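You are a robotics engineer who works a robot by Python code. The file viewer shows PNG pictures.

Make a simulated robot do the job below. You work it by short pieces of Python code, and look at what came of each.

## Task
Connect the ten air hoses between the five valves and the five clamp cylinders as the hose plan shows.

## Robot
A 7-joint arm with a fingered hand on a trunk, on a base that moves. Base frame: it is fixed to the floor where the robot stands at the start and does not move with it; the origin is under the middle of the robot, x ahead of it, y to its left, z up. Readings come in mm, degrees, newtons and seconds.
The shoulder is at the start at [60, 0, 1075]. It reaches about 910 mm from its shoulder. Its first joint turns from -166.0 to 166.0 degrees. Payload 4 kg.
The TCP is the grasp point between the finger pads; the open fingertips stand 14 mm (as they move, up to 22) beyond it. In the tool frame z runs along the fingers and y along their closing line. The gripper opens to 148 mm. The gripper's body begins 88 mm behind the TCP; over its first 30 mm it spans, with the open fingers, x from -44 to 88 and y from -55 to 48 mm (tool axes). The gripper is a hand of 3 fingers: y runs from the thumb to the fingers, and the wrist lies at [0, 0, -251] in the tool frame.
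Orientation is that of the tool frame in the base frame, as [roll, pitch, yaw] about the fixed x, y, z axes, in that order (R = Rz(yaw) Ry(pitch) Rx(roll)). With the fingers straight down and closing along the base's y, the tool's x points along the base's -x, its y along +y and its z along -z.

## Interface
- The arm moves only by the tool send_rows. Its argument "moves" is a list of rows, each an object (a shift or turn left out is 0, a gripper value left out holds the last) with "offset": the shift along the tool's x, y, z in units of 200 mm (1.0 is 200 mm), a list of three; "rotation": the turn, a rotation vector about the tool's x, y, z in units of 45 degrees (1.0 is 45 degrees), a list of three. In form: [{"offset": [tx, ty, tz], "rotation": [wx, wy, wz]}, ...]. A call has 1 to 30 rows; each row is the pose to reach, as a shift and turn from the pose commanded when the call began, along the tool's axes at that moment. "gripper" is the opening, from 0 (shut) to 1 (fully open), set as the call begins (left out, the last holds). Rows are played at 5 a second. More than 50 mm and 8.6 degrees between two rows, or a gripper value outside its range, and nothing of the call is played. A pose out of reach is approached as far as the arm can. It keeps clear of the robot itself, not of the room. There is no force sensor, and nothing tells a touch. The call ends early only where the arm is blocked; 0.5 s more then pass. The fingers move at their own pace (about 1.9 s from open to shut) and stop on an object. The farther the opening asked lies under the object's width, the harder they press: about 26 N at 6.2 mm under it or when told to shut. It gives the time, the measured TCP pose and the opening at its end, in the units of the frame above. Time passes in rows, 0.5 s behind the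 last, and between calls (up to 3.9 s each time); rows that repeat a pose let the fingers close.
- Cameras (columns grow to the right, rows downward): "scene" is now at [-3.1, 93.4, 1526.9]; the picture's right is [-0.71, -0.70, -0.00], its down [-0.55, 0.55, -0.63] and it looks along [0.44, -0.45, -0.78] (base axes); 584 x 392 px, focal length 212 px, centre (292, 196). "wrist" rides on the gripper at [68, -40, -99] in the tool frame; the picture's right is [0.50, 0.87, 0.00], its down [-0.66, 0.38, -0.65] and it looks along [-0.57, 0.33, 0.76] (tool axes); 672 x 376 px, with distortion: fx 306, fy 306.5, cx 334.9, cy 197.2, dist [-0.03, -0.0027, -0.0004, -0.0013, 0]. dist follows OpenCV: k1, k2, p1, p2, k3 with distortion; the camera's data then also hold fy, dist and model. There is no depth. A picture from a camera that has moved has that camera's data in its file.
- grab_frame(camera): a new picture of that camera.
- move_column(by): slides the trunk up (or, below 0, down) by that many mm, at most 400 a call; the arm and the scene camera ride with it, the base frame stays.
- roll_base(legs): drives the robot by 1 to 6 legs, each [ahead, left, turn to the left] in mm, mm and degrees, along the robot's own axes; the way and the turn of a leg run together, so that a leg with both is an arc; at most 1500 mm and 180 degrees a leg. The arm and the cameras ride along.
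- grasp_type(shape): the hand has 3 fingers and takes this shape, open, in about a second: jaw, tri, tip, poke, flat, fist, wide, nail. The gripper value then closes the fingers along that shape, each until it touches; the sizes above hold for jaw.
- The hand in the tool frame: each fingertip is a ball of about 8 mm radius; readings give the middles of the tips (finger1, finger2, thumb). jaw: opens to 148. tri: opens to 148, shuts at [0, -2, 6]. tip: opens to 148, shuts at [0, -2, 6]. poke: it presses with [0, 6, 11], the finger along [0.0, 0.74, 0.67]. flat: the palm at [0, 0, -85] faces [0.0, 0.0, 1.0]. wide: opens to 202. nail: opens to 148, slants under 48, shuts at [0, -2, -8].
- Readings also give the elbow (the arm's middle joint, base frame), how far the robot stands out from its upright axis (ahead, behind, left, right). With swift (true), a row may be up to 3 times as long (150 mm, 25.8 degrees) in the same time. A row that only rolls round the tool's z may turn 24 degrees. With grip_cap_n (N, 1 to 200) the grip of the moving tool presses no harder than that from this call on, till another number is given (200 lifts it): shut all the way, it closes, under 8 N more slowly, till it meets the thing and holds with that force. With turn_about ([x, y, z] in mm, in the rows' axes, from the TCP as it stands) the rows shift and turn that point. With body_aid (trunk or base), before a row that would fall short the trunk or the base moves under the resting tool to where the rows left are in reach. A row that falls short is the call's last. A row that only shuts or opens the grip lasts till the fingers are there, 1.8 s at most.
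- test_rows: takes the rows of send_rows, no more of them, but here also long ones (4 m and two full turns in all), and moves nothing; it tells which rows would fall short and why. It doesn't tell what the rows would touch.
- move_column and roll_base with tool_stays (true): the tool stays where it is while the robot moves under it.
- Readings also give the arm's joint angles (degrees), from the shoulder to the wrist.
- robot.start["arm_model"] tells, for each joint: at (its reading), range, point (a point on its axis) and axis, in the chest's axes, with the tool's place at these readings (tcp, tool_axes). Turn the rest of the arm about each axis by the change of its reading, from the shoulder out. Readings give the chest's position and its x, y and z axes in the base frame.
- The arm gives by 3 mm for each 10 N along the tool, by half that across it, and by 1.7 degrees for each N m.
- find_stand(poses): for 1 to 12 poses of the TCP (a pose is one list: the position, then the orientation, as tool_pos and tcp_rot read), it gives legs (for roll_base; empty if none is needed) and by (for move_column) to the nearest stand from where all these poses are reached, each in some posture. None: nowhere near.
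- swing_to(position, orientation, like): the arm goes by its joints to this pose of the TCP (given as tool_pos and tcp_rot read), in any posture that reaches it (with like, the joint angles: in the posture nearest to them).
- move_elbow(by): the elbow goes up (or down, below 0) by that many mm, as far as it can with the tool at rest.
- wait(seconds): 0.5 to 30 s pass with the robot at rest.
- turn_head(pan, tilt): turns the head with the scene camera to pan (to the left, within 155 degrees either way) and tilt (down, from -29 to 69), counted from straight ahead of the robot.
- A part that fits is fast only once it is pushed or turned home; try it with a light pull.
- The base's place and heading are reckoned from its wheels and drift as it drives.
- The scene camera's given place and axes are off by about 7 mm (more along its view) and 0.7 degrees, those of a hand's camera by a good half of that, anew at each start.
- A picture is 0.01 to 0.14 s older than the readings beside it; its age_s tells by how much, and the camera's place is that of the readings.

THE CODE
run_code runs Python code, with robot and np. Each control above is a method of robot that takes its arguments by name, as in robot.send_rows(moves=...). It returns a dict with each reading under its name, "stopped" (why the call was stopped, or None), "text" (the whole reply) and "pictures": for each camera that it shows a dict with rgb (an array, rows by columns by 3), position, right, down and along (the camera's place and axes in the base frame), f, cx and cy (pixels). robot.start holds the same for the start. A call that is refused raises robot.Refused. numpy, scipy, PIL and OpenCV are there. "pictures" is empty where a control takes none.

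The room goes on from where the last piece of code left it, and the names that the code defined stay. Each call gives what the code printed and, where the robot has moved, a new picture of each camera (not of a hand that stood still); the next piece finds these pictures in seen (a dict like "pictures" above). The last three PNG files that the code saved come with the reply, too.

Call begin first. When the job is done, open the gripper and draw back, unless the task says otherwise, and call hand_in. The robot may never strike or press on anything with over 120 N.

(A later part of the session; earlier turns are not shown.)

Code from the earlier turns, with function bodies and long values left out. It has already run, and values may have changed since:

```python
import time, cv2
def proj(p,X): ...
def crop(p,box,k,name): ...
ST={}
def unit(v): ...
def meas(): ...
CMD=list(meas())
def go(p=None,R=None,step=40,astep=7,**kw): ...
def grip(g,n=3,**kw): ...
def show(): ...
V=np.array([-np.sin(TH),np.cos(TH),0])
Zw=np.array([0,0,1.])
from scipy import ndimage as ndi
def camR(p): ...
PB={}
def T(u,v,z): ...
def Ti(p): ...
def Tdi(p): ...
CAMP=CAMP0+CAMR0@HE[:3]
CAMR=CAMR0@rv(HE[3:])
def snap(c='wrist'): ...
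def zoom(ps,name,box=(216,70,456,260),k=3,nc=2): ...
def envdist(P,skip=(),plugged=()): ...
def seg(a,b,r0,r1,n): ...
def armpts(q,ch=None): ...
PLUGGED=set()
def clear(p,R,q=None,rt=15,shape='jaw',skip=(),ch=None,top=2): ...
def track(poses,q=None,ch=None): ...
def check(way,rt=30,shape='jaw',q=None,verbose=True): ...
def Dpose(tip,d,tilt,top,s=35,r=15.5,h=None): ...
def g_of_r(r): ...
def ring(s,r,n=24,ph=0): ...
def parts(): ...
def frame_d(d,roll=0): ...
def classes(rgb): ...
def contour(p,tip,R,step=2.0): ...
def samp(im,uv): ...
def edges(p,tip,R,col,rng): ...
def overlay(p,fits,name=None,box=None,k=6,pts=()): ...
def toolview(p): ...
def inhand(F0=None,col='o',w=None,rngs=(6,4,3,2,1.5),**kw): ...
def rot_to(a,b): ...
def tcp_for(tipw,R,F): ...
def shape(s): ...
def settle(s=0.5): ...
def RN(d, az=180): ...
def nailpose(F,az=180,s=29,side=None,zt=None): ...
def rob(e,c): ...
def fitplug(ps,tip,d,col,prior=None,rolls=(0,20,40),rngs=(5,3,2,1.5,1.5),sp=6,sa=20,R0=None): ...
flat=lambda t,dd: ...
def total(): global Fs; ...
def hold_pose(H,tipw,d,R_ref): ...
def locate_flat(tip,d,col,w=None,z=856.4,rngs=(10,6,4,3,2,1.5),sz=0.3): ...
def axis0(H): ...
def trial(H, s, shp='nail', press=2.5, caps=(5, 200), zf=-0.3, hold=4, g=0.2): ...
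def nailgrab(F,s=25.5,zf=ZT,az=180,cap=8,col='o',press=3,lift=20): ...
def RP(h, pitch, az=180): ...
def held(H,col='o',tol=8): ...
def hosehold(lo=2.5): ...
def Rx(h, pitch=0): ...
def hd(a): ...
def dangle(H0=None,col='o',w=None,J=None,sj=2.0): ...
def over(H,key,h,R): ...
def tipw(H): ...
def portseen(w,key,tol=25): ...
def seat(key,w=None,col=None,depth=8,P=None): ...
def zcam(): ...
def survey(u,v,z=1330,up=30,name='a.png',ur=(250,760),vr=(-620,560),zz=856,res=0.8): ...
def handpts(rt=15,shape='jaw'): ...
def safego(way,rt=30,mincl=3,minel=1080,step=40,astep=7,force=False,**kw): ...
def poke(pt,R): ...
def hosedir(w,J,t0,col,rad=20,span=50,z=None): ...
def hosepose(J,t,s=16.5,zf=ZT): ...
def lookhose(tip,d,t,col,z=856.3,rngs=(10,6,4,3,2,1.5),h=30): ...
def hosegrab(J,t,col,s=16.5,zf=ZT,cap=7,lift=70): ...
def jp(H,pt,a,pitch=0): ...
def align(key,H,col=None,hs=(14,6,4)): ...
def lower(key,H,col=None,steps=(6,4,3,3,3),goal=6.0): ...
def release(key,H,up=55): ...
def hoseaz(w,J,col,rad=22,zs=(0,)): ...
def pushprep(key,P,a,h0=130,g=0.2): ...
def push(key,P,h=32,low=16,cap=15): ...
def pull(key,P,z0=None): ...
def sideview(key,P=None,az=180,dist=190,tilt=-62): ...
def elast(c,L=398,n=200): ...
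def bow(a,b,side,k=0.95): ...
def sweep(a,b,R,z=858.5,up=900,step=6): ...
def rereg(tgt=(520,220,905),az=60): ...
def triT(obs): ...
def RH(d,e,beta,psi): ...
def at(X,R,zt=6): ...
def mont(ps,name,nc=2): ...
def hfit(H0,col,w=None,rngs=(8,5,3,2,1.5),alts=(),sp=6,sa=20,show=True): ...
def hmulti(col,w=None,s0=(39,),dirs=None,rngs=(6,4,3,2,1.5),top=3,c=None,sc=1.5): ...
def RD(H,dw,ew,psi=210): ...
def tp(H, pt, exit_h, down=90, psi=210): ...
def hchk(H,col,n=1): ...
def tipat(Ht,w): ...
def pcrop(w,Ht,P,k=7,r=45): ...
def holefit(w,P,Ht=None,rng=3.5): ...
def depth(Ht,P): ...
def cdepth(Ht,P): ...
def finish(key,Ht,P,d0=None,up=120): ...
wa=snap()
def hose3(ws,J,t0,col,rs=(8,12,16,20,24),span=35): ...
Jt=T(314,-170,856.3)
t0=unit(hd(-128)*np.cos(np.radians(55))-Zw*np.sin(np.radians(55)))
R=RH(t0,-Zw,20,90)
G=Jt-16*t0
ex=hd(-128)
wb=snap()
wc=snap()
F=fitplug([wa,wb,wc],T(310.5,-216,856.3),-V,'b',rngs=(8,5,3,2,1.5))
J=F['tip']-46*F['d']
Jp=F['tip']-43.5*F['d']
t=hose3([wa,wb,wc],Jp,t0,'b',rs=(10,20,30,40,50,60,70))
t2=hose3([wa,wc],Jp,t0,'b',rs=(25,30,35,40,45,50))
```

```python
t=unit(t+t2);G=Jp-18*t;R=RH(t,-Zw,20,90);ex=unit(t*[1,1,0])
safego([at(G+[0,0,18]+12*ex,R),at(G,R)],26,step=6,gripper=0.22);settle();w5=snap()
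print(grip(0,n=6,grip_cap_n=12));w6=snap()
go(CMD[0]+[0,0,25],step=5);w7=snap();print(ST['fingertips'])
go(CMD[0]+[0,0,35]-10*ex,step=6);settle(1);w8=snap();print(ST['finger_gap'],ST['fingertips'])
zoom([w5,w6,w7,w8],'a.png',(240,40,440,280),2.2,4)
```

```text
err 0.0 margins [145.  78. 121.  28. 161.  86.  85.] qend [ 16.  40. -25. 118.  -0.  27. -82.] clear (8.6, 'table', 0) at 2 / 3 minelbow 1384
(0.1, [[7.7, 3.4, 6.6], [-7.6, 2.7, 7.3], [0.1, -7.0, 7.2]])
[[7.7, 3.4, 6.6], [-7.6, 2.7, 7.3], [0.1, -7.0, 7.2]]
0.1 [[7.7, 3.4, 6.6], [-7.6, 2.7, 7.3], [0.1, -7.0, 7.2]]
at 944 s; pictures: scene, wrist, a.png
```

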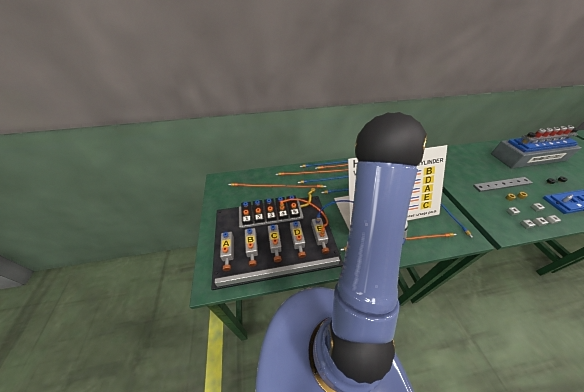

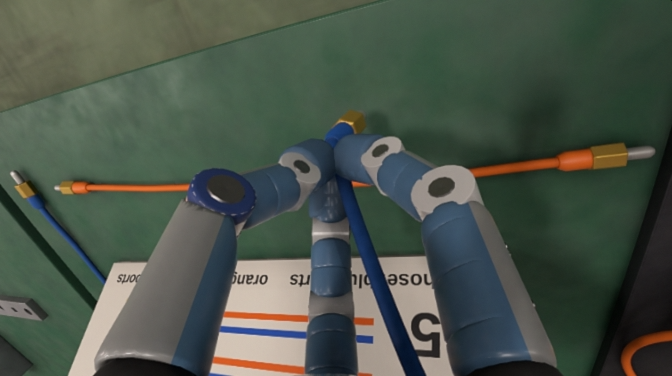

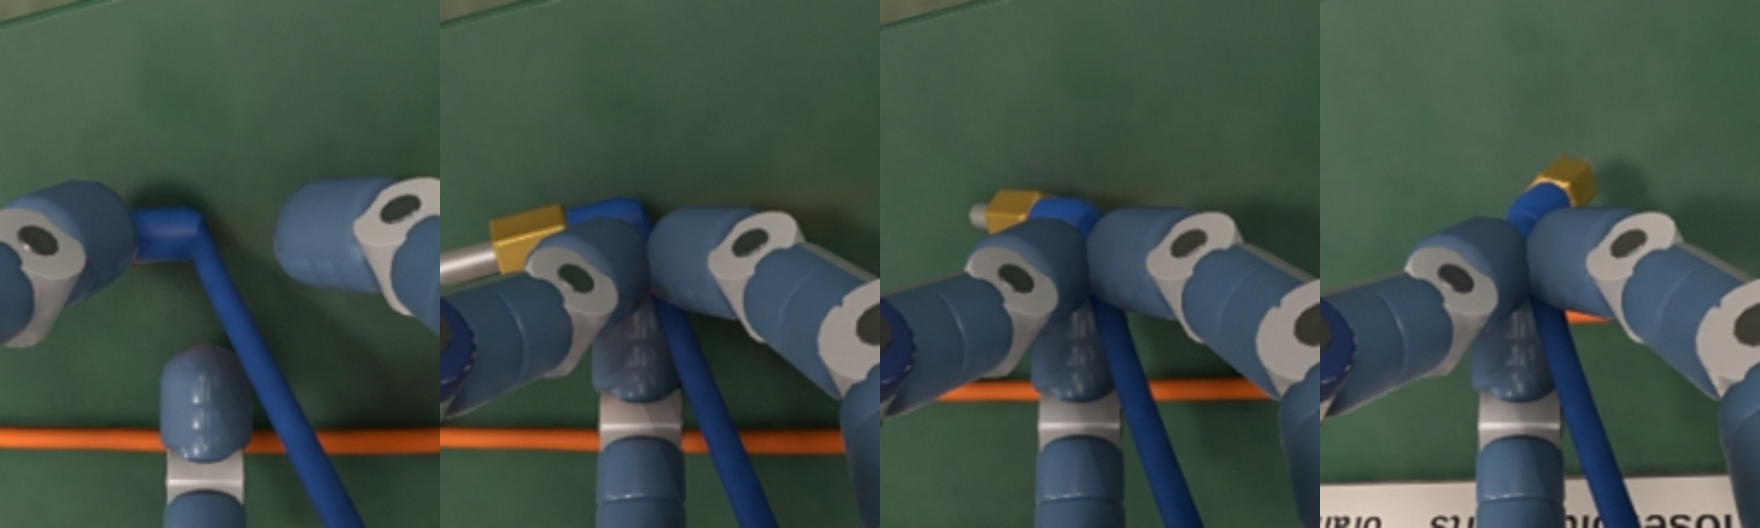

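```python
def cp(pt,eh,beta=15,psi=90):
    return at(T(*pt),RH(-Zw,hd(eh),beta,psi))
def around(C,azs,rs,zs,betas,psi=90,offs=None):
    offs=offs or [0]*len(azs)
    return [cp((C[0]+r*np.cos(np.radians(a)),C[1]+r*np.sin(np.radians(a)),z),a+180+o,b,psi) for a,r,z,b,o in zip(azs,rs,zs,betas,offs)]
C=PB['Eb']
way=around(C,[-128,-140,-160,-185,-215,-245,-275,-300,-317],[250,200,170,160,170,180,190,190,191],[1000,1030,1040,1040,1040,1040,1040,1040,1030],[0,0,0,0,0,5,10,12,15],offs=[0,0,0,0,5,10,15,20,25])
check(way,12)
for w_ in way[-3:]: check([way[0]]+way[1:-3]+[w_],12)
```

```text
err 0.0 margins [137.  66. 122.  10. 151.  32.  48.] qend [-14.  52.  -5.  54.  -8.  83. 124.] clear (79.2, '4o', 12) at 41 / 42 minelbow 1330
err 0.0 margins [137.  80. 122.  10. 151.  55.  64.] qend [-19.  26.   3.  97. -13.  60. 108.] clear (88.3, 'table', 12) at 0 / 34 minelbow 1433
err 0.0 margins [137.  78. 122.  10. 153.  43.  53.] qend [-17.  40.  -3.  73. -10.  72. 119.] clear (87.4, '4o', 0) at 36 / 38 minelbow 1385
err 0.0 margins [137.  66. 122.  10. 153.  32.  48.] qend [-15.  52.  -6.  54.  -8.  83. 124.] clear (74.0, '4o', 24) at 37 / 40 minelbow 1330
at 944 s; pictures: none, as the robot has not moved
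```

```python
ims=[]
for part in (way[:3],way[3:6],way[6:]):
    safego(part,12,step=14,astep=4);settle(0.5);ims.append(snap());print(ST['fingertips'])
mont(ims,'a.png',2);crop(snap('scene'),(200,120,440,320),5,'b.png');show()
```

```text
err 0.0 margins [137.  83. 122.  14. 156.  67.  69.] qend [  9.  -1. -16. 133.  -0.  48. -44.] clear (88.3, 'table', 12) at 0 / 12 minelbow 1433
[[9.0, 3.9, 6.8], [-7.6, 2.7, 7.3], [0.1, -7.0, 7.2]]
err 0.0 margins [153.  80. 134.  10. 156.  66.  92.] qend [-11.   9.   9. 121.  -8.  49.  80.] clear (115.4, 'Eo', 12) at 5 / 16 minelbow 1476
[[8.5, 3.7, 6.9], [-7.8, 3.5, 8.6], [0.1, -7.0, 7.2]]
err 0.0 margins [146.  66. 139.  29. 151.  32.  47.] qend [-14.  52.  -4.  54.  -9.  83. 125.] clear (79.2, '4o', 12) at 13 / 14 minelbow 1330
[[9.0, 1.8, 6.4], [-7.8, 3.5, 8.6], [0.1, -7.0, 7.2]]
pos [655.6, -18.7, 1037.1] rot [165.2, -0.3, -41.3] q [-14.3, 51.1, -5.4, 54.8, -8.5, 82.1, 124.4] elb [381.2, 80.8, 1332.2] gap 0.1 chest [40.0, 129.5, 1149.3] t 962.5
at 963 s; pictures: scene, wrist, a.png, b.png
```

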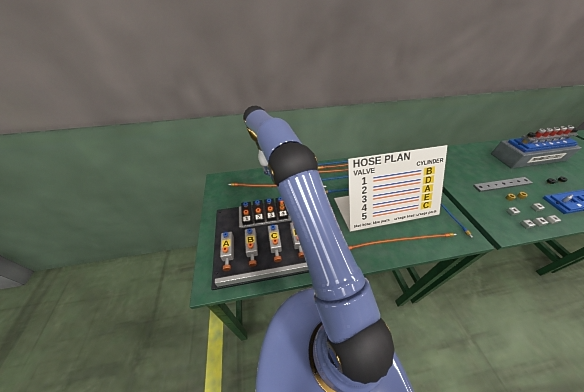

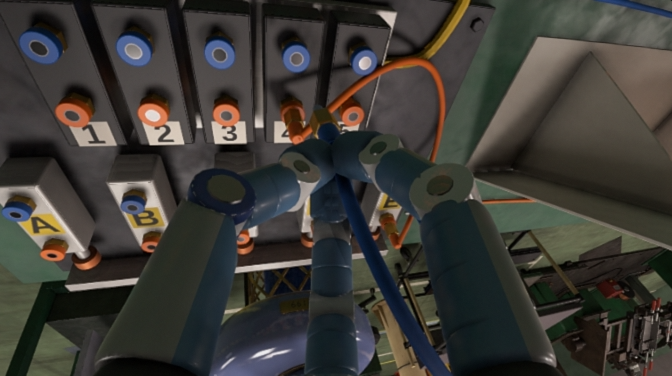

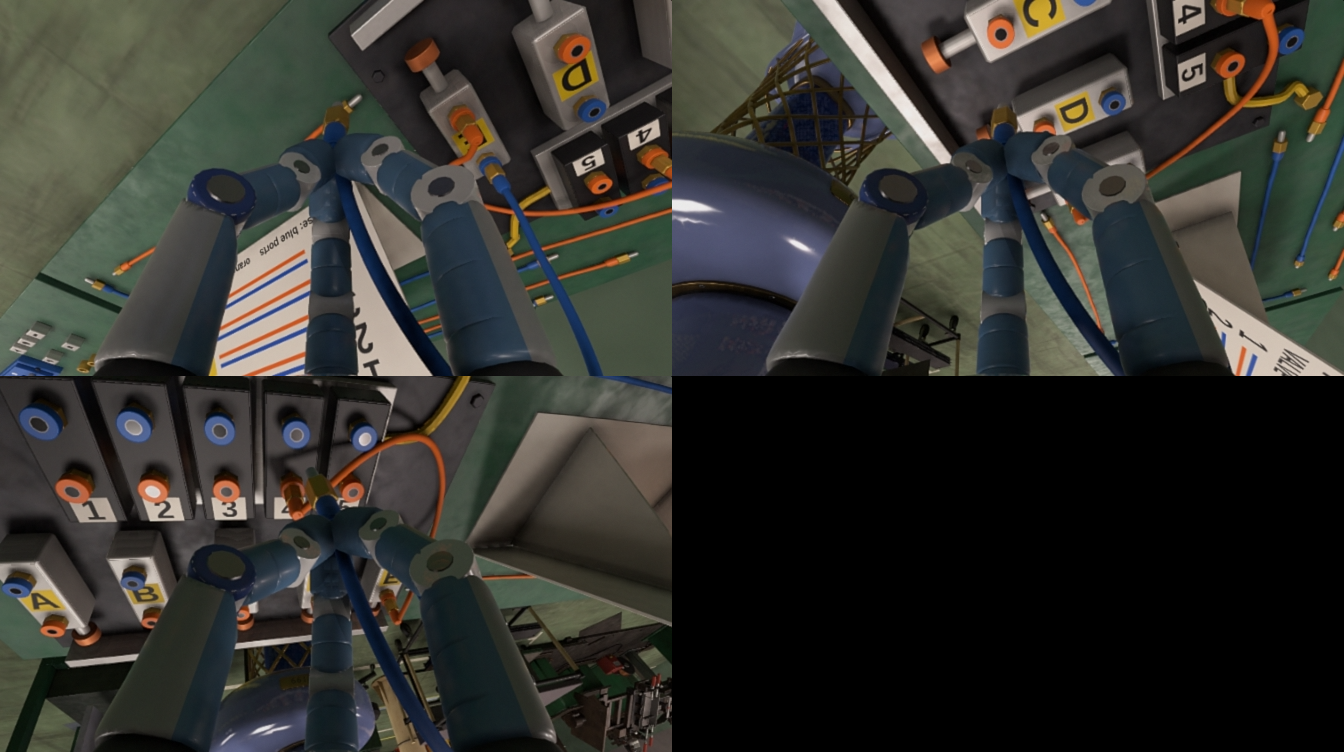

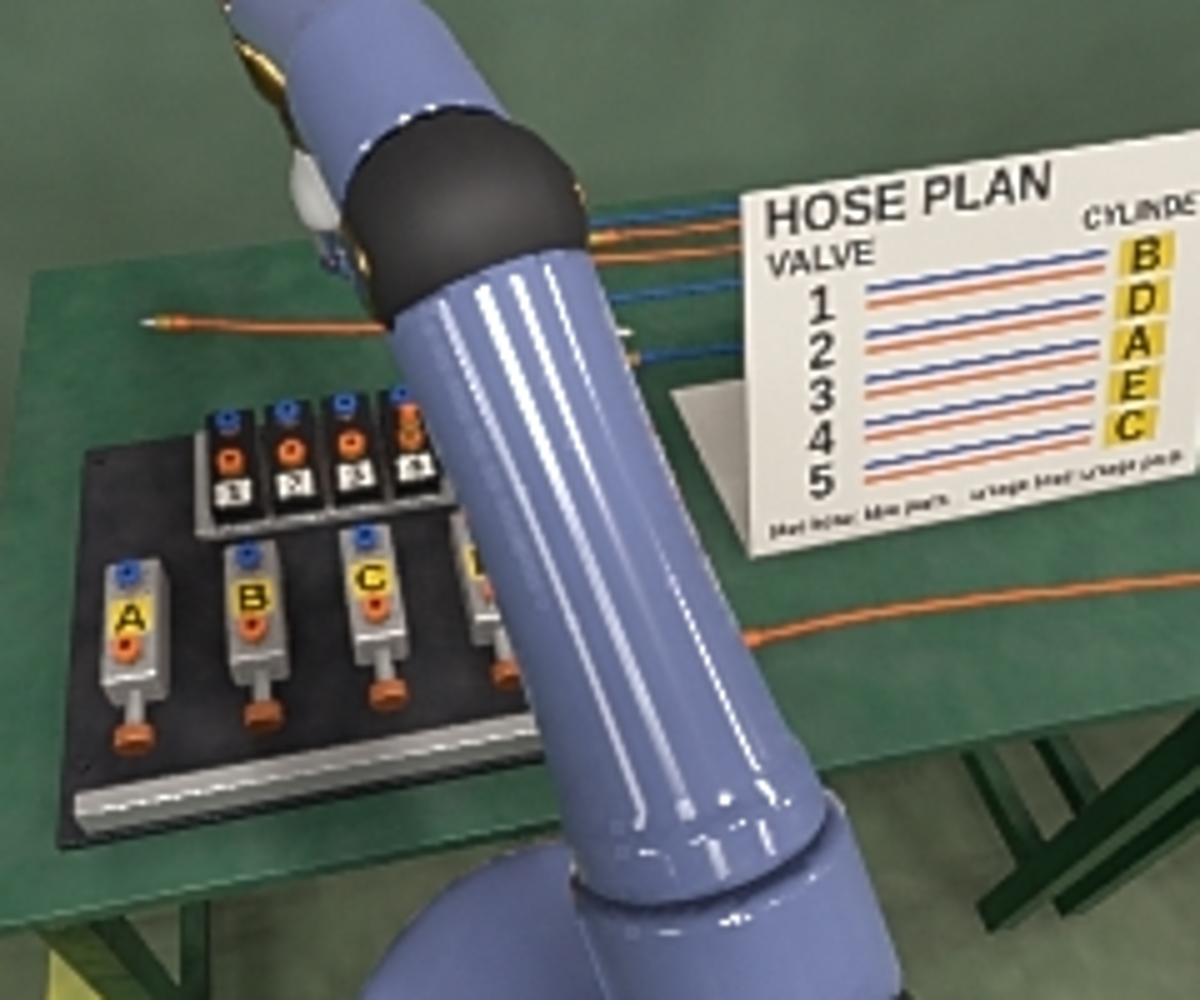

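```python
def dfit(col,J0,w=None,sj=3.0,sd=0.05,show=True):
    w=snap() if w is None else w;tv=toolview(w);g=unit(-(camR(w)@CAMR.T)[2]);best=None
    for dj in ([0,0,0],[2,0,0],[-2,0,0],[0,2,0],[0,-2,0]):
        J=J0+dj
        F=fitplug([tv],J+46*g,g,col,prior=lambda t,d:np.r_[(t-46*d-J0)/sj,(d-g)/sd],rngs=(6,4,3,2,1.5),sp=15,sa=40,rolls=(0,30))
        if F and (best is None or F['score']>best['score']): best=F
    best['img']=overlay(tv,[best],k=4);best['w']=w;best['J']=best['tip']-46*best['d'];best['g']=g
    dw=tipw(best)[1]
    if show: print('dangle tip',best['tip'],'J',best['J'],'off',Tdi(dw)[:2]*57,'score',best['score'],best['n'],'sd',best['sd'][:3])
    return best
key='4b';X=PB[key]
go(CMD[0]-[0,0,25],step=6);settle(4)
J0=np.array([0,-5,21.]);ims=[]
for i in range(3):
    D=dfit('b',J0);ims.append(D['img']);settle(0.7)
mont(ims,'a.png',3);P=portseen(D['w'],key,12);print(Tdi(P-tipw(D)[0]))
```

```text
dangle tip [  1.4 -12.2  67.5] J [ 1.9  0.  23.1] off [-0.1  0.7] score 31.6 37 sd [0.8 0.3 1.8]
dangle tip [  1.5 -12.2  68.2] J [ 1.4  0.4 23.9] off [0.8 0.8] score 30.2 36 sd [0.8 0.3 1.7]
dangle tip [  1.3 -12.   68.5] J [ 0.9  0.3 24.1] off [1.  0.3] score 31.3 37 sd [0.6 0.3 1.5]
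ports seen {'1b': [-0.4, 0.3], '2b': [-0.3, -0.0], '3b': [-0.3, -0.3], '4b': [-0.3, -0.5], '5b': [-0.2, -0.7], '1o': [-0.7, 0.3], '2o': [-0.6, -0.0], '3o': [-0.5, -0.2], 'Ao': [-1.6, 0.8]}
[  0.    4.7 -27.9]
at 975 s; pictures: scene, wrist, a.png
```

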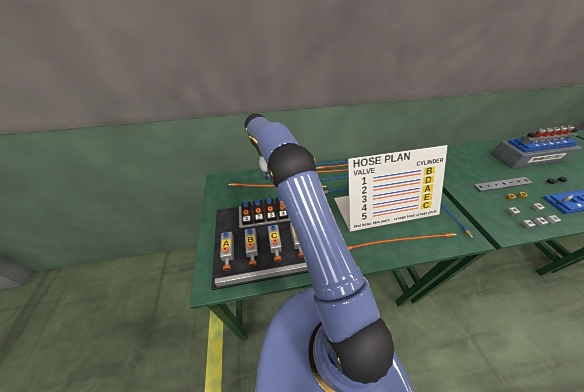

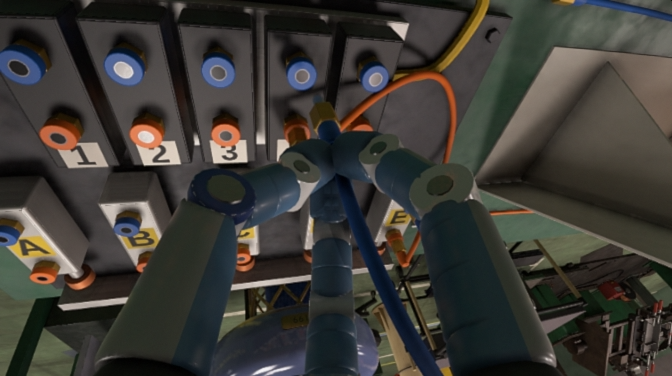

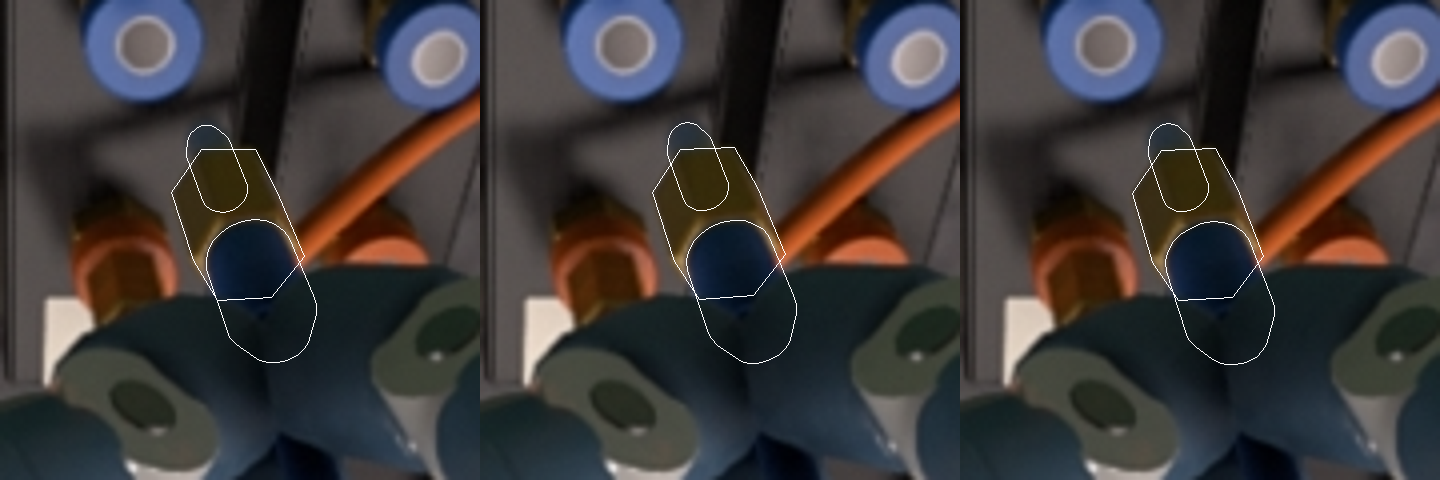

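```python
Ht=dict(tip=np.array([1.4,-12.1,68.0]),d=D['g']);J0=np.array([1.4,0.2,23.7]);ims=[];w=D['w']
for h in (12,4):
    e=P-tipat(Ht,w)[0];go(CMD[0]+e+[0,0,h],step=3);settle(2)
    D=dfit('b',J0,sj=1.5);w=D['w'];Pn=portseen(w,key,8);P=Pn;print('P-tip',Tdi(P-tipat(Ht,w)[0]));ims.append(pcrop(w,Ht,P,5))
mont(ims,'a.png')
```

```text
dangle tip [  1.7 -13.1  65.9] J [ 3.  -0.2 21.7] off [-0.7  1.8] score 25.4 32 sd [0.5 0.2 1. ]
ports seen {'2b': [-1.5, -0.5], '3b': [-1.4, -0.7], '5b': [-1.4, -1.3], '1o': [-1.9, -0.2], '2o': [-1.9, -0.5], '3o': [-1.8, -0.8], 'Ao': [-3.7, 0.6], 'Co': [-3.3, -0.7]}
P-tip [ -0.5   1.  -12.5]
dangle tip [ -1.1 -10.4  68.9] J [ 0.7  0.5 24.2] off [-2.1 -0.3] score 24.3 31 sd [0.5 0.2 1.2]
ports seen {'2b': [-0.8, -0.9], '3b': [-0.7, -0.9], '5b': [-0.8, -1.2], '1o': [-1.1, -0.6], '2o': [-1.0, -0.8], '3o': [-1.0, -0.9], 'Ao': [-2.2, 0.2], 'Co': [-1.8, -0.8]}
P-tip [ 0.2 -0.4 -3.4]
at 981 s; pictures: scene, wrist, a.png
```

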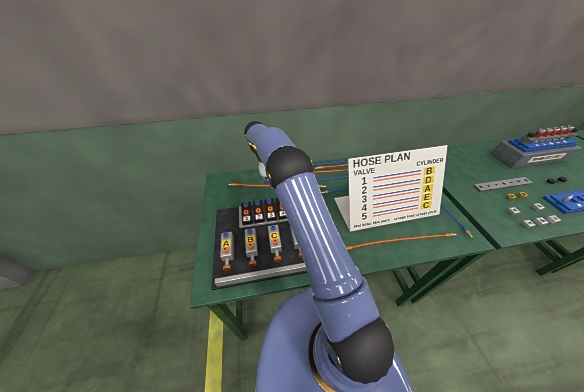

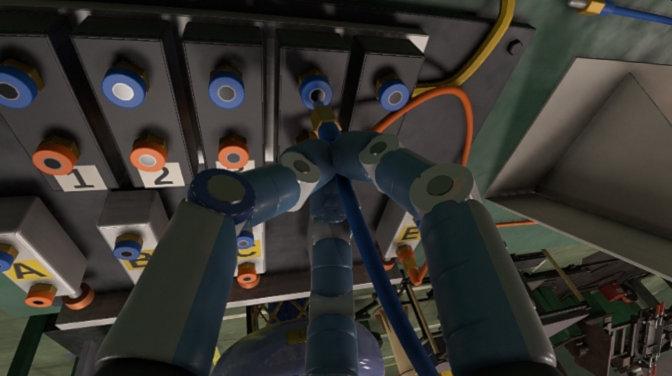

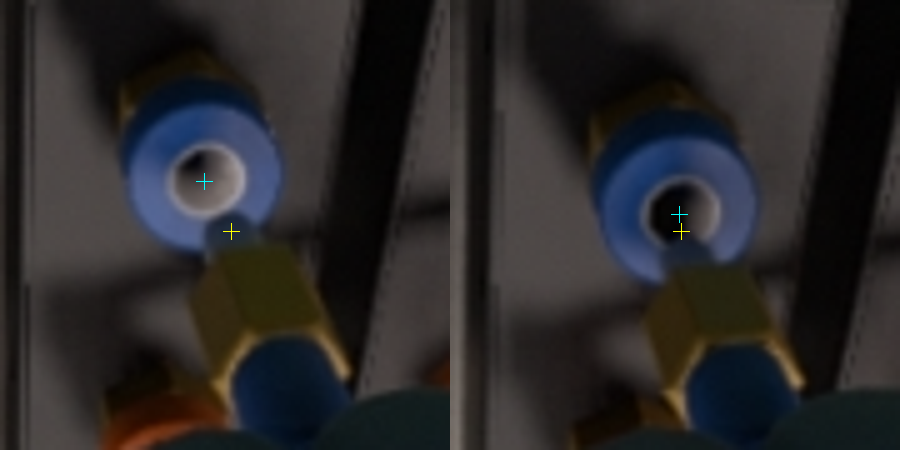

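```python
settle(6);ims=[]
for i in range(4):
    D=dfit('b',J0,sj=1.5);w=D['w'];ims.append(pcrop(w,Ht,P,5));settle(0.55)
mont(ims,'a.png',4)
```

```text
dangle tip [ -0.9 -10.7  69. ] J [ 0.8  0.6 24.5] off [-2.   0.1] score 25.0 31 sd [0.5 0.2 1.2]
dangle tip [ -0.7 -10.6  69. ] J [ 0.7  0.5 24.4] off [-1.7 -0.3] score 22.0 28 sd [0.5 0.2 1.2]
dangle tip [ -1.2 -10.3  69.4] J [ 0.2  0.6 24.8] off [-1.8 -0.5] score 23.2 30 sd [0.5 0.2 1.1]
dangle tip [ -1.3 -10.6  69.1] J [ 1.2  0.5 24.5] off [-3.   0.3] score 23.4 28 sd [0.6 0.2 1.2]
at 989 s; pictures: scene, wrist, a.png
```

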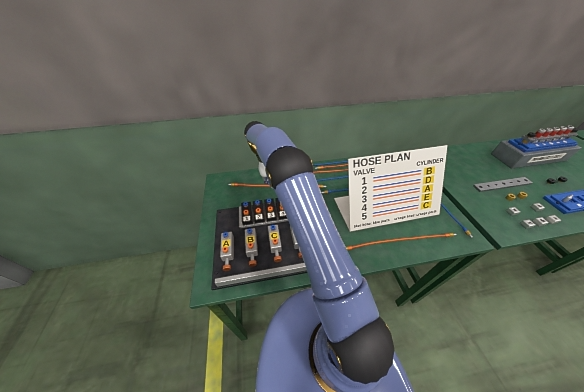

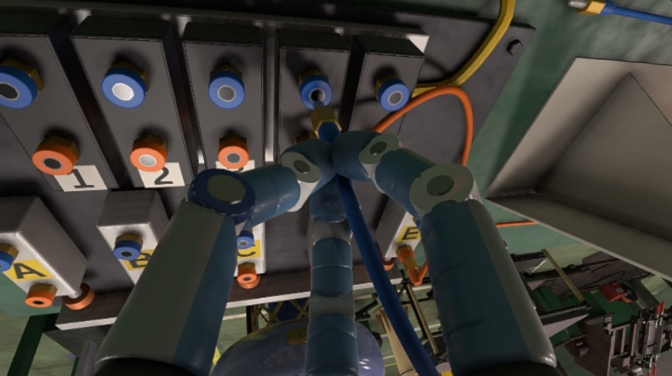

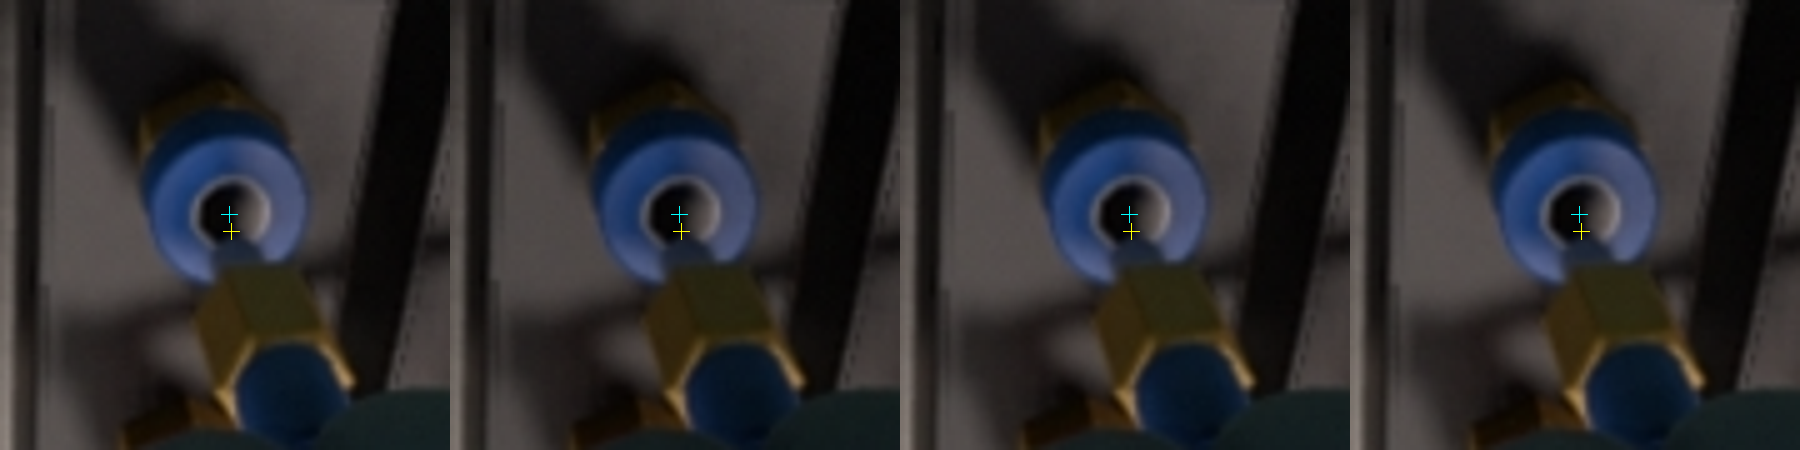

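```python
go(CMD[0]+[0,0,6],step=2);settle(5);ims=[]
for i in range(3):
    D=dfit('b',J0,sj=2.5);w=D['w'];ims.append(pcrop(w,Ht,P,5));settle(0.55)
mont(ims,'a.png',3)
```

```text
dangle tip [  1.  -12.3  68.9] J [ 1.3  0.5 24.7] off [0.5 1.3] score 27.5 34 sd [0.7 0.3 1.6]
dangle tip [  0.5 -12.1  69.9] J [ 0.9  0.6 25.7] off [0.2 1.1] score 23.7 30 sd [0.8 0.3 1.7]
dangle tip [  1.5 -12.4  69.2] J [ 0.7  0.7 25.1] off [1.8 1. ] score 24.1 32 sd [0.7 0.3 1.6]
at 997 s; pictures: scene, wrist, a.png
```

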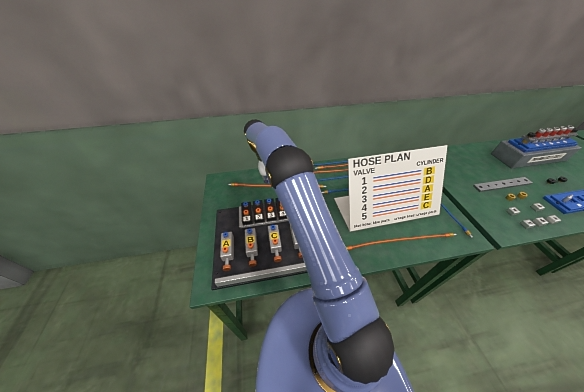

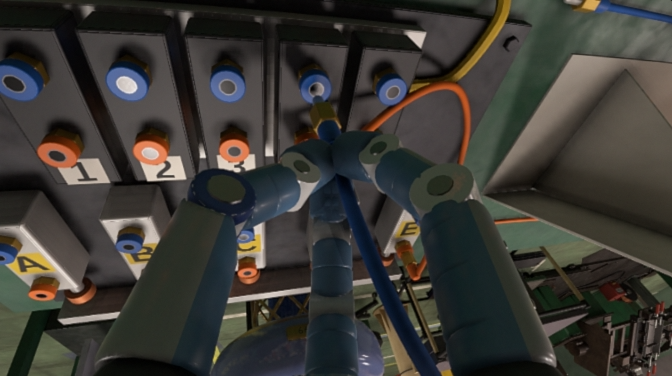

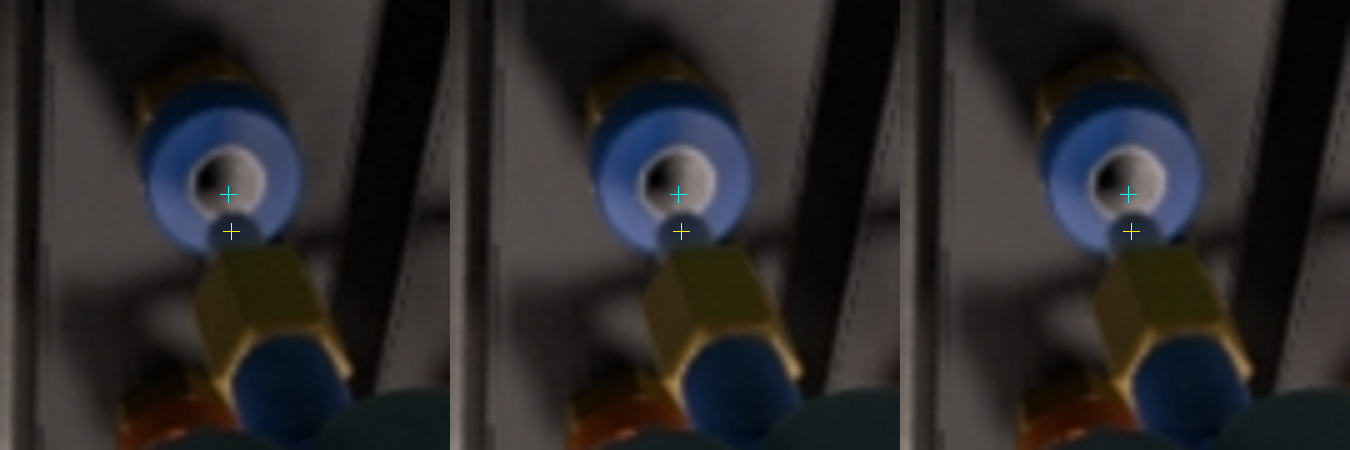

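```python
def alongray(Ht,dl):
    r=unit(Ht['tip']-CAMP);return dict(tip=Ht['tip']+dl*r,d=Ht['d'])
def portpix(w,P,col,Ht=None):
    # centre of the port's coloured top from its outer and inner rims
    f=w['rgb'].astype(np.float32);m=(f[...,2]-f[...,0]) if col=='b' else (f[...,0]-f[...,2])
    A=np.radians(np.arange(0,360,10));e=np.stack([np.cos(A),np.sin(A),0*A],1);ok=np.ones(len(A),bool)
    if Ht is not None:
        t,d=tipat(Ht,w);ax=proj(w,np.array([t-s*d for s in np.arange(0,30,1.)]));rad=np.where(np.arange(30)<14,4.2,9)*306/np.linalg.norm(t-w['position'])
        ok=np.all([(np.linalg.norm(proj(w,P+r*e)[:,None]-ax[None],axis=2)-rad[None]).min(1)>0.5 for r in (3.7,5.5)],0)
    if ok.sum()<12: print('hole hidden');return None
    best=None
    for st,rg in ((0.5,3),(0.1,0.5)):
        c0=P if best is None else best[1]
        D=np.array([[a,b,0] for a in np.arange(-rg,rg+.01,st) for b in np.arange(-rg,rg+.01,st)])+c0
        g=lambda r:samp(m,proj(w,(D[:,None]+r*e[None,ok]).reshape(-1,3)).reshape(len(D),-1,2))
        s=(g(5.1)-g(3.7)).mean(1);i=s.argmax();best=(s[i],D[i])
    print('hole',Tdi(best[1]-P),'contrast %.0f n %d'%(best[0],ok.sum()));return best[1] if best[0]>20 else None
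Ht=alongray(Ht,4.5);print(Ht['tip'])
Pw=portpix(w,P,'b',Ht);e=Pw-tipat(Ht,w)[0];print(Tdi(e));ims=[pcrop(w,Ht,Pw,5)]
go(CMD[0]+[e[0],e[1],0],step=1);settle(3)
w=snap();Pw=portpix(w,P,'b',Ht);e=Pw-tipat(Ht,w)[0];print(Tdi(e));ims.append(pcrop(w,Ht,Pw,5))
go(CMD[0]+[0.7*e[0],0.7*e[1],e[2]+1.5],step=1);settle(3)
w=snap();Pw=portpix(w,P,'b',Ht);print(None if Pw is None else Tdi(Pw-tipat(Ht,w)[0]));ims.append(pcrop(w,Ht,P if Pw is None else Pw,5))
go(CMD[0]-[0,0,4.5],step=1);settle(1);w=snap();ims.append(pcrop(w,Ht,P,5))
mont(ims,'a.png',4)
```

```text
[ -0.3 -11.5  72.1]
hole [1.7 0.4 0. ] contrast 43 n 23
[ 3.2 -0.1 -6. ]
hole [ 0.9 -0.2  0. ] contrast 40 n 18
[-0.2  0.2 -5.7]
hole [-0.9 -0.4  0. ] contrast 37 n 18
[ 0.   0.3 -2.2]
at 1008 s; pictures: scene, wrist, a.png
```

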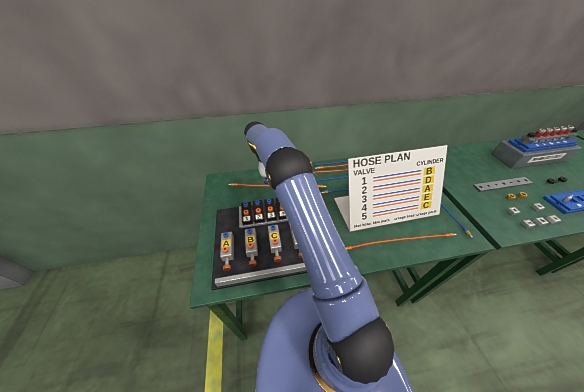

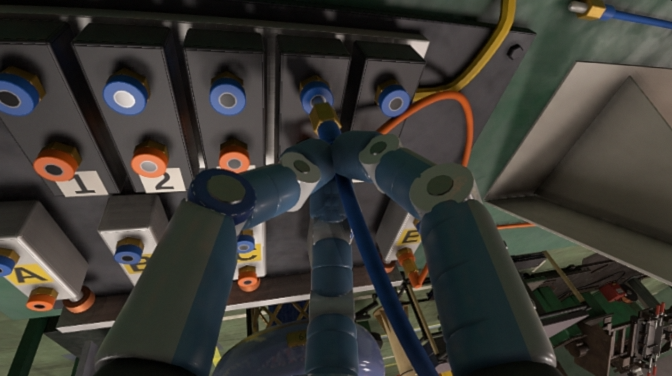

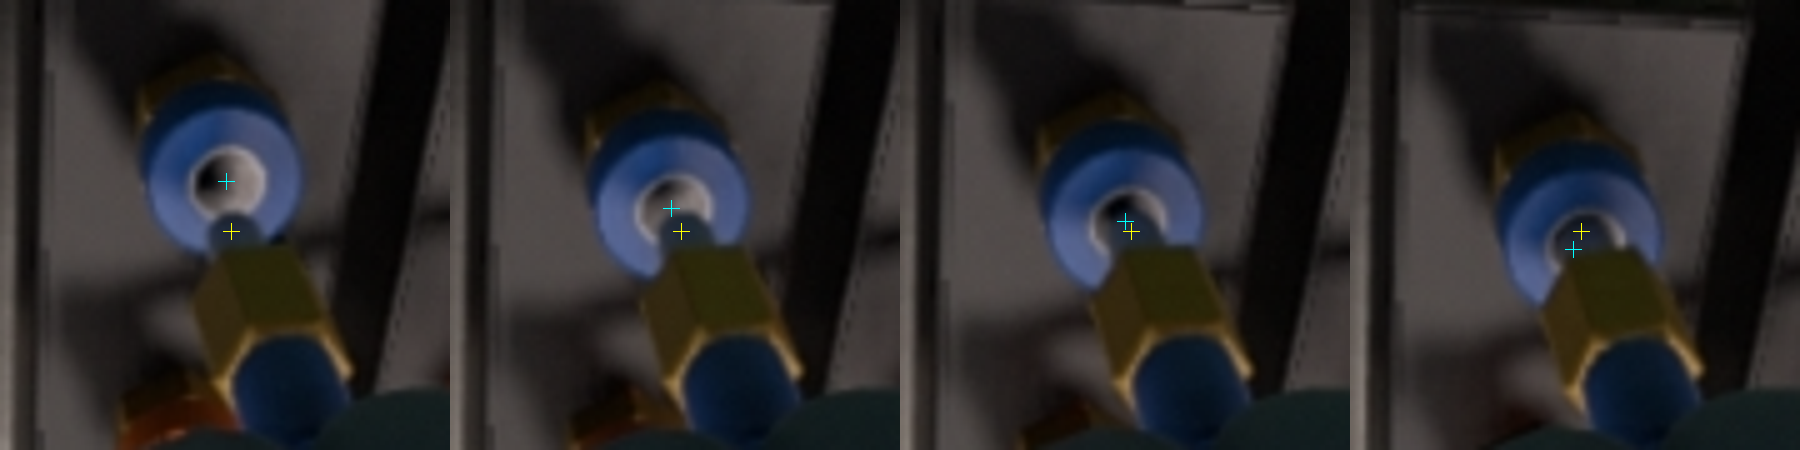

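```python
ims=[]
for dz in (2,2,2,2):
    go(CMD[0]-[0,0,dz],step=1);w=snap();D=dfit('b',J0+[-1.6,0.7,4],w=w,sj=2.5,sd=0.15);print('cmd %.1f meas %.1f'%(cdepth(Ht,P),depth(Ht,P)),'lag',Tdi(meas()[0]-CMD[0]));ims.append(pcrop(w,Ht,P,5))
mont(ims,'a.png',4)
```

```text
dangle tip [ -0.4 -11.4  71.1] J [-0.4  1.4 26.9] off [0.8 1.1] score 33.7 41 sd [0.7 0.3 1.6]
cmd 6.0 meas 4.9 lag [ 0.5 -0.   1.1]
dangle tip [ -0.6 -11.3  71.3] J [-1.3  2.1 27.3] off [2.  1.5] score 32.0 39 sd [0.7 0.3 1.5]
cmd 8.0 meas 6.6 lag [ 0.2 -1.5  1.4]
dangle tip [ -0.6 -10.9  70.5] J [-0.7  2.1 26.4] off [1.1 1.2] score 30.7 38 sd [0.7 0.3 1.6]
cmd 10.0 meas 7.2 lag [ 0.4 -0.9  2.8]
dangle tip [ -0.5 -11.9  70.2] J [-0.7  2.3 26.4] off [1.7 2.5] score 31.2 38 sd [0.8 0.3 1.7]
cmd 12.0 meas 10.4 lag [ 1.  -0.8  1.6]
at 1011 s; pictures: scene, wrist, a.png
```

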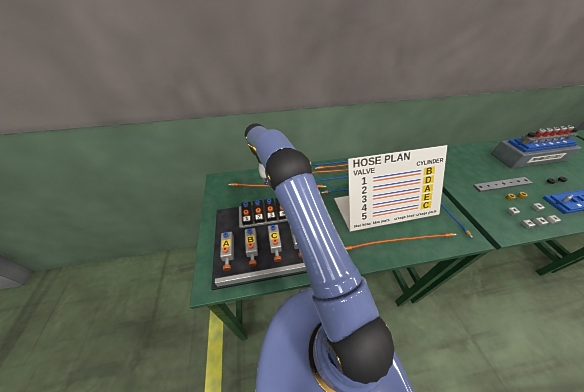

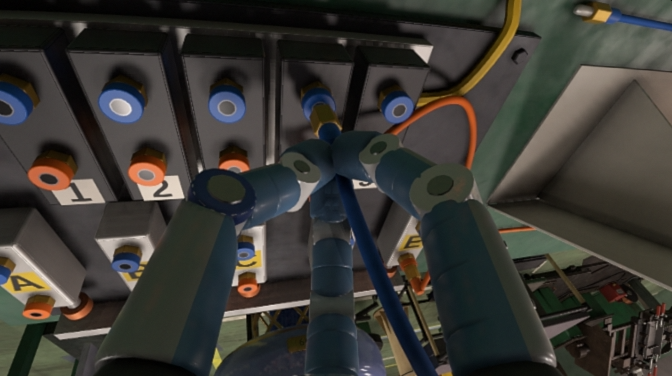

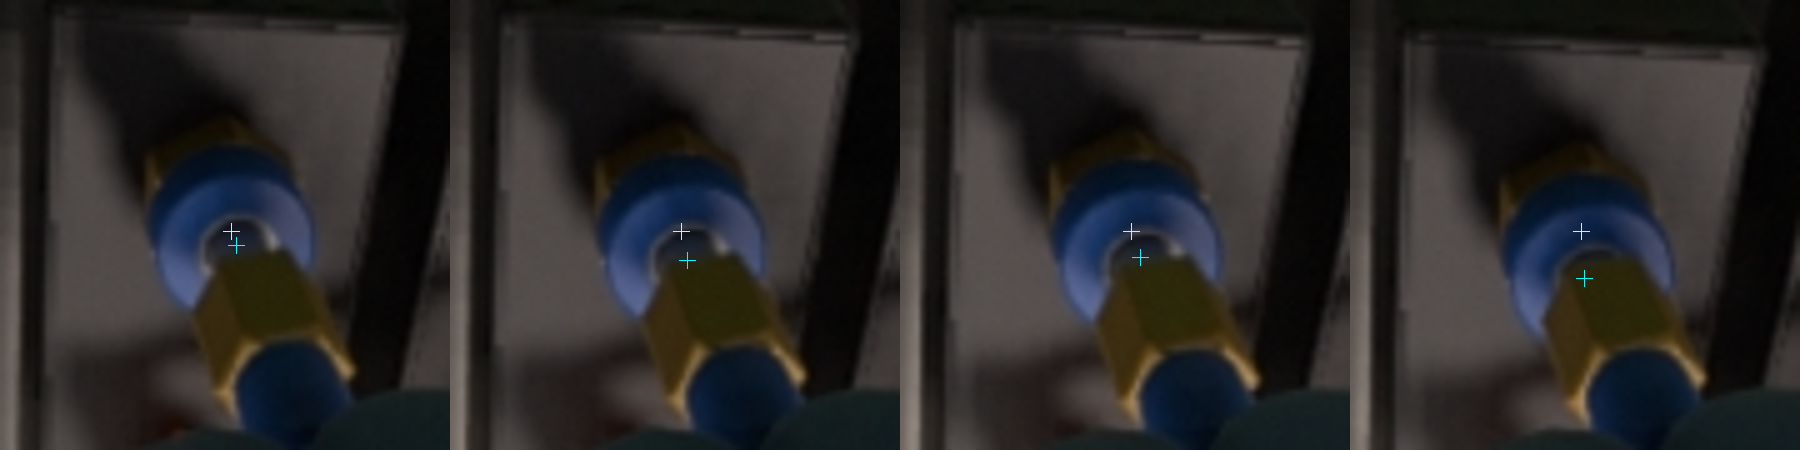

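```python
def presshome(key,P,z0=29,lag=8.0,cap=15,g=0.15,zmin=6):
    R=CMD[1];f=lambda z:at(P+[0,0,z],R)[0]
    print(clear(f(z0-7),R,None,12,'jaw',skip=(key,),top=2),clear(f(z0),R,None,20,'jaw',skip=(key,),top=2))
    grip(g,n=2);go(f(z0),R,step=6);w0=snap();print(grip(0,n=4,grip_cap_n=cap));w1=snap()
    zm=lambda:(meas()[0]+meas()[1]@[0,0,6]-P)[2]
    z=z0;zs=zm()
    while z>zmin:
        z-=3;go(f(z),R,step=2);m=zm();print('cmd %.1f meas %.1f'%(z,m),'lat',Tdi(meas()[0]-CMD[0])[:2],'gap',ST['finger_gap'])
        if m-z>lag-1 and zs-m>4: break
        if m-z>11: break
    w2=snap();zoom([w0,w1,w2],'a.png',(260,60,420,260),3,3);return zm()
def letgo(key,P,z,up=120,g=0.25):
    R=CMD[1];f=lambda z:at(P+[0,0,z],R)[0]
    for dz in (0.5,4.5,0.5):
        go(f(z+dz),R,step=2);print('pull cmd %.1f meas %.1f'%(z+dz,(meas()[0]+meas()[1]@[0,0,6]-P)[2]),'gap',ST['finger_gap'])
    grip(g,n=4);go(CMD[0]+[0,0,25],step=8);settle();w=snap();S=seat(key,w,P=P,depth=0)
    go(CMD[0]+[0,0,up-25],step=15);settle();PLUGGED.add(key);return S
z=presshome('4b',P)
```

```text
[(6.8, '4o', 15), (25.5, 'valves', 24)] [(4.9, '4o', 13), (25.9, '3b', 24)]
(7.9, [[7.8, 6.0, 6.6], [-6.8, 3.3, 6.2], [0.4, -14.3, 5.8]])
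cmd 26.0 meas 26.9 lat [-0.1 -1.1] gap 8.3
cmd 23.0 meas 27.4 lat [ 0.8 -0.6] gap 9.0
cmd 20.0 meas 25.6 lat [ 0.3 -0.8] gap 9.4
cmd 17.0 meas 23.0 lat [ 0.1 -0.9] gap 9.4
cmd 14.0 meas 21.0 lat [0.3 0.9] gap 9.5
at 1019 s; pictures: scene, wrist, a.png
```

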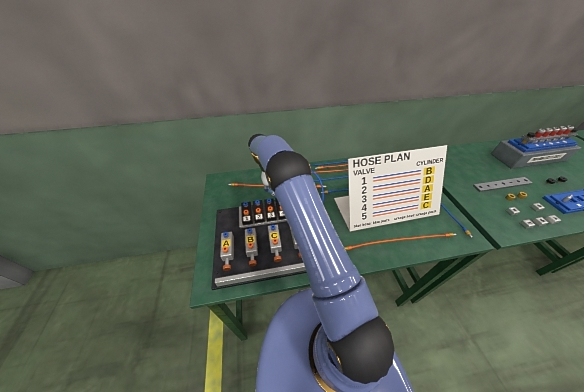

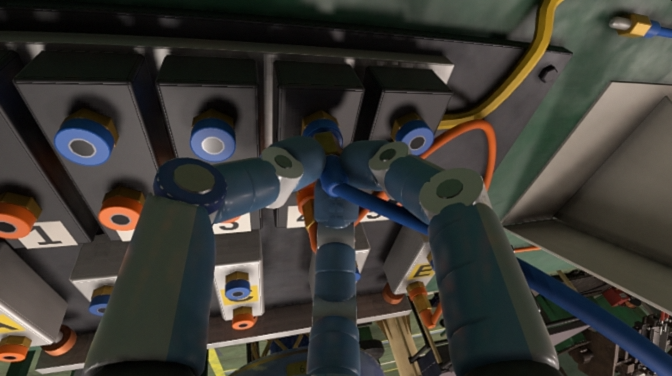

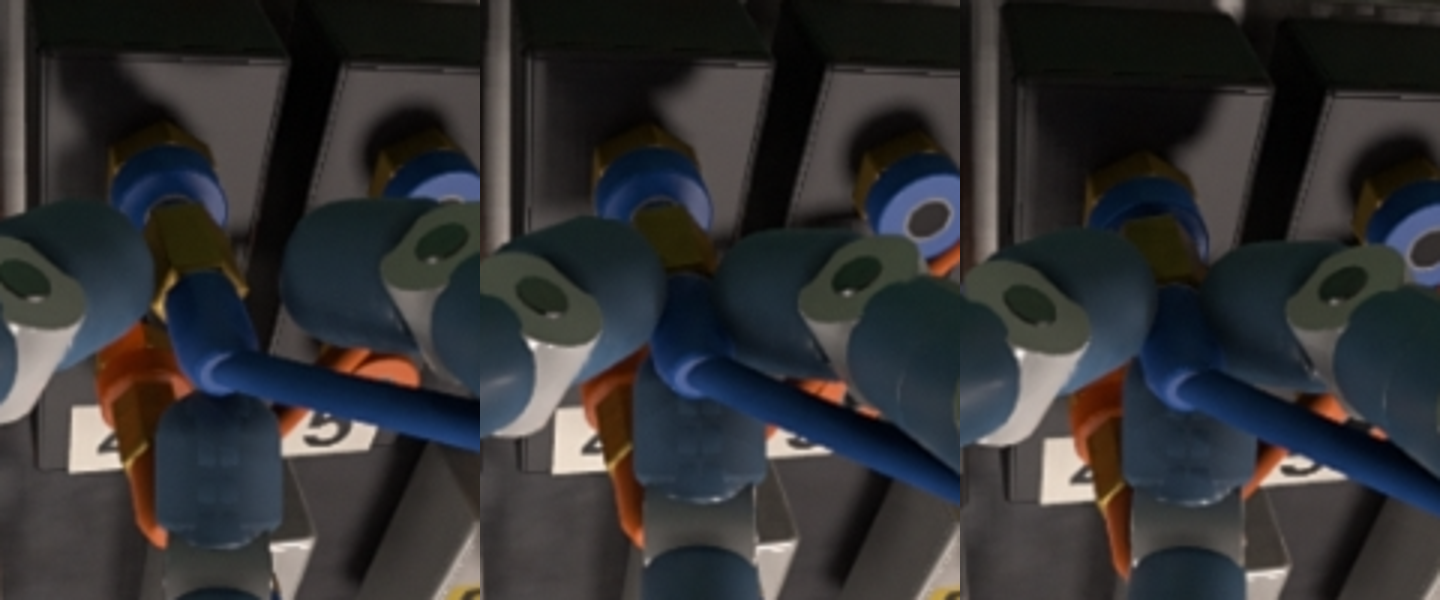

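```python
R=CMD[1];go(at(P+[0,0,11.5],R)[0],R,step=2);z=(meas()[0]+meas()[1]@[0,0,6]-P)[2];print(z)
S=letgo('4b',P,z+0.5);crop(S['w'],(240,20,440,220),5,'a.png')
go(CMD[0]+[0,0,60],step=15);crop(snap('scene'),(200,120,440,320),5,'b.png')
```

```text
20.599010853986897
pull cmd 21.6 meas 21.4 gap 7.9
pull cmd 25.6 meas 23.7 gap 7.0
pull cmd 21.6 meas 22.4 gap 7.4
4b depth 15.0 lean [ 1.3 -0.1] score 32.7 35
at 1030 s; pictures: scene, wrist, a.png, b.png
```

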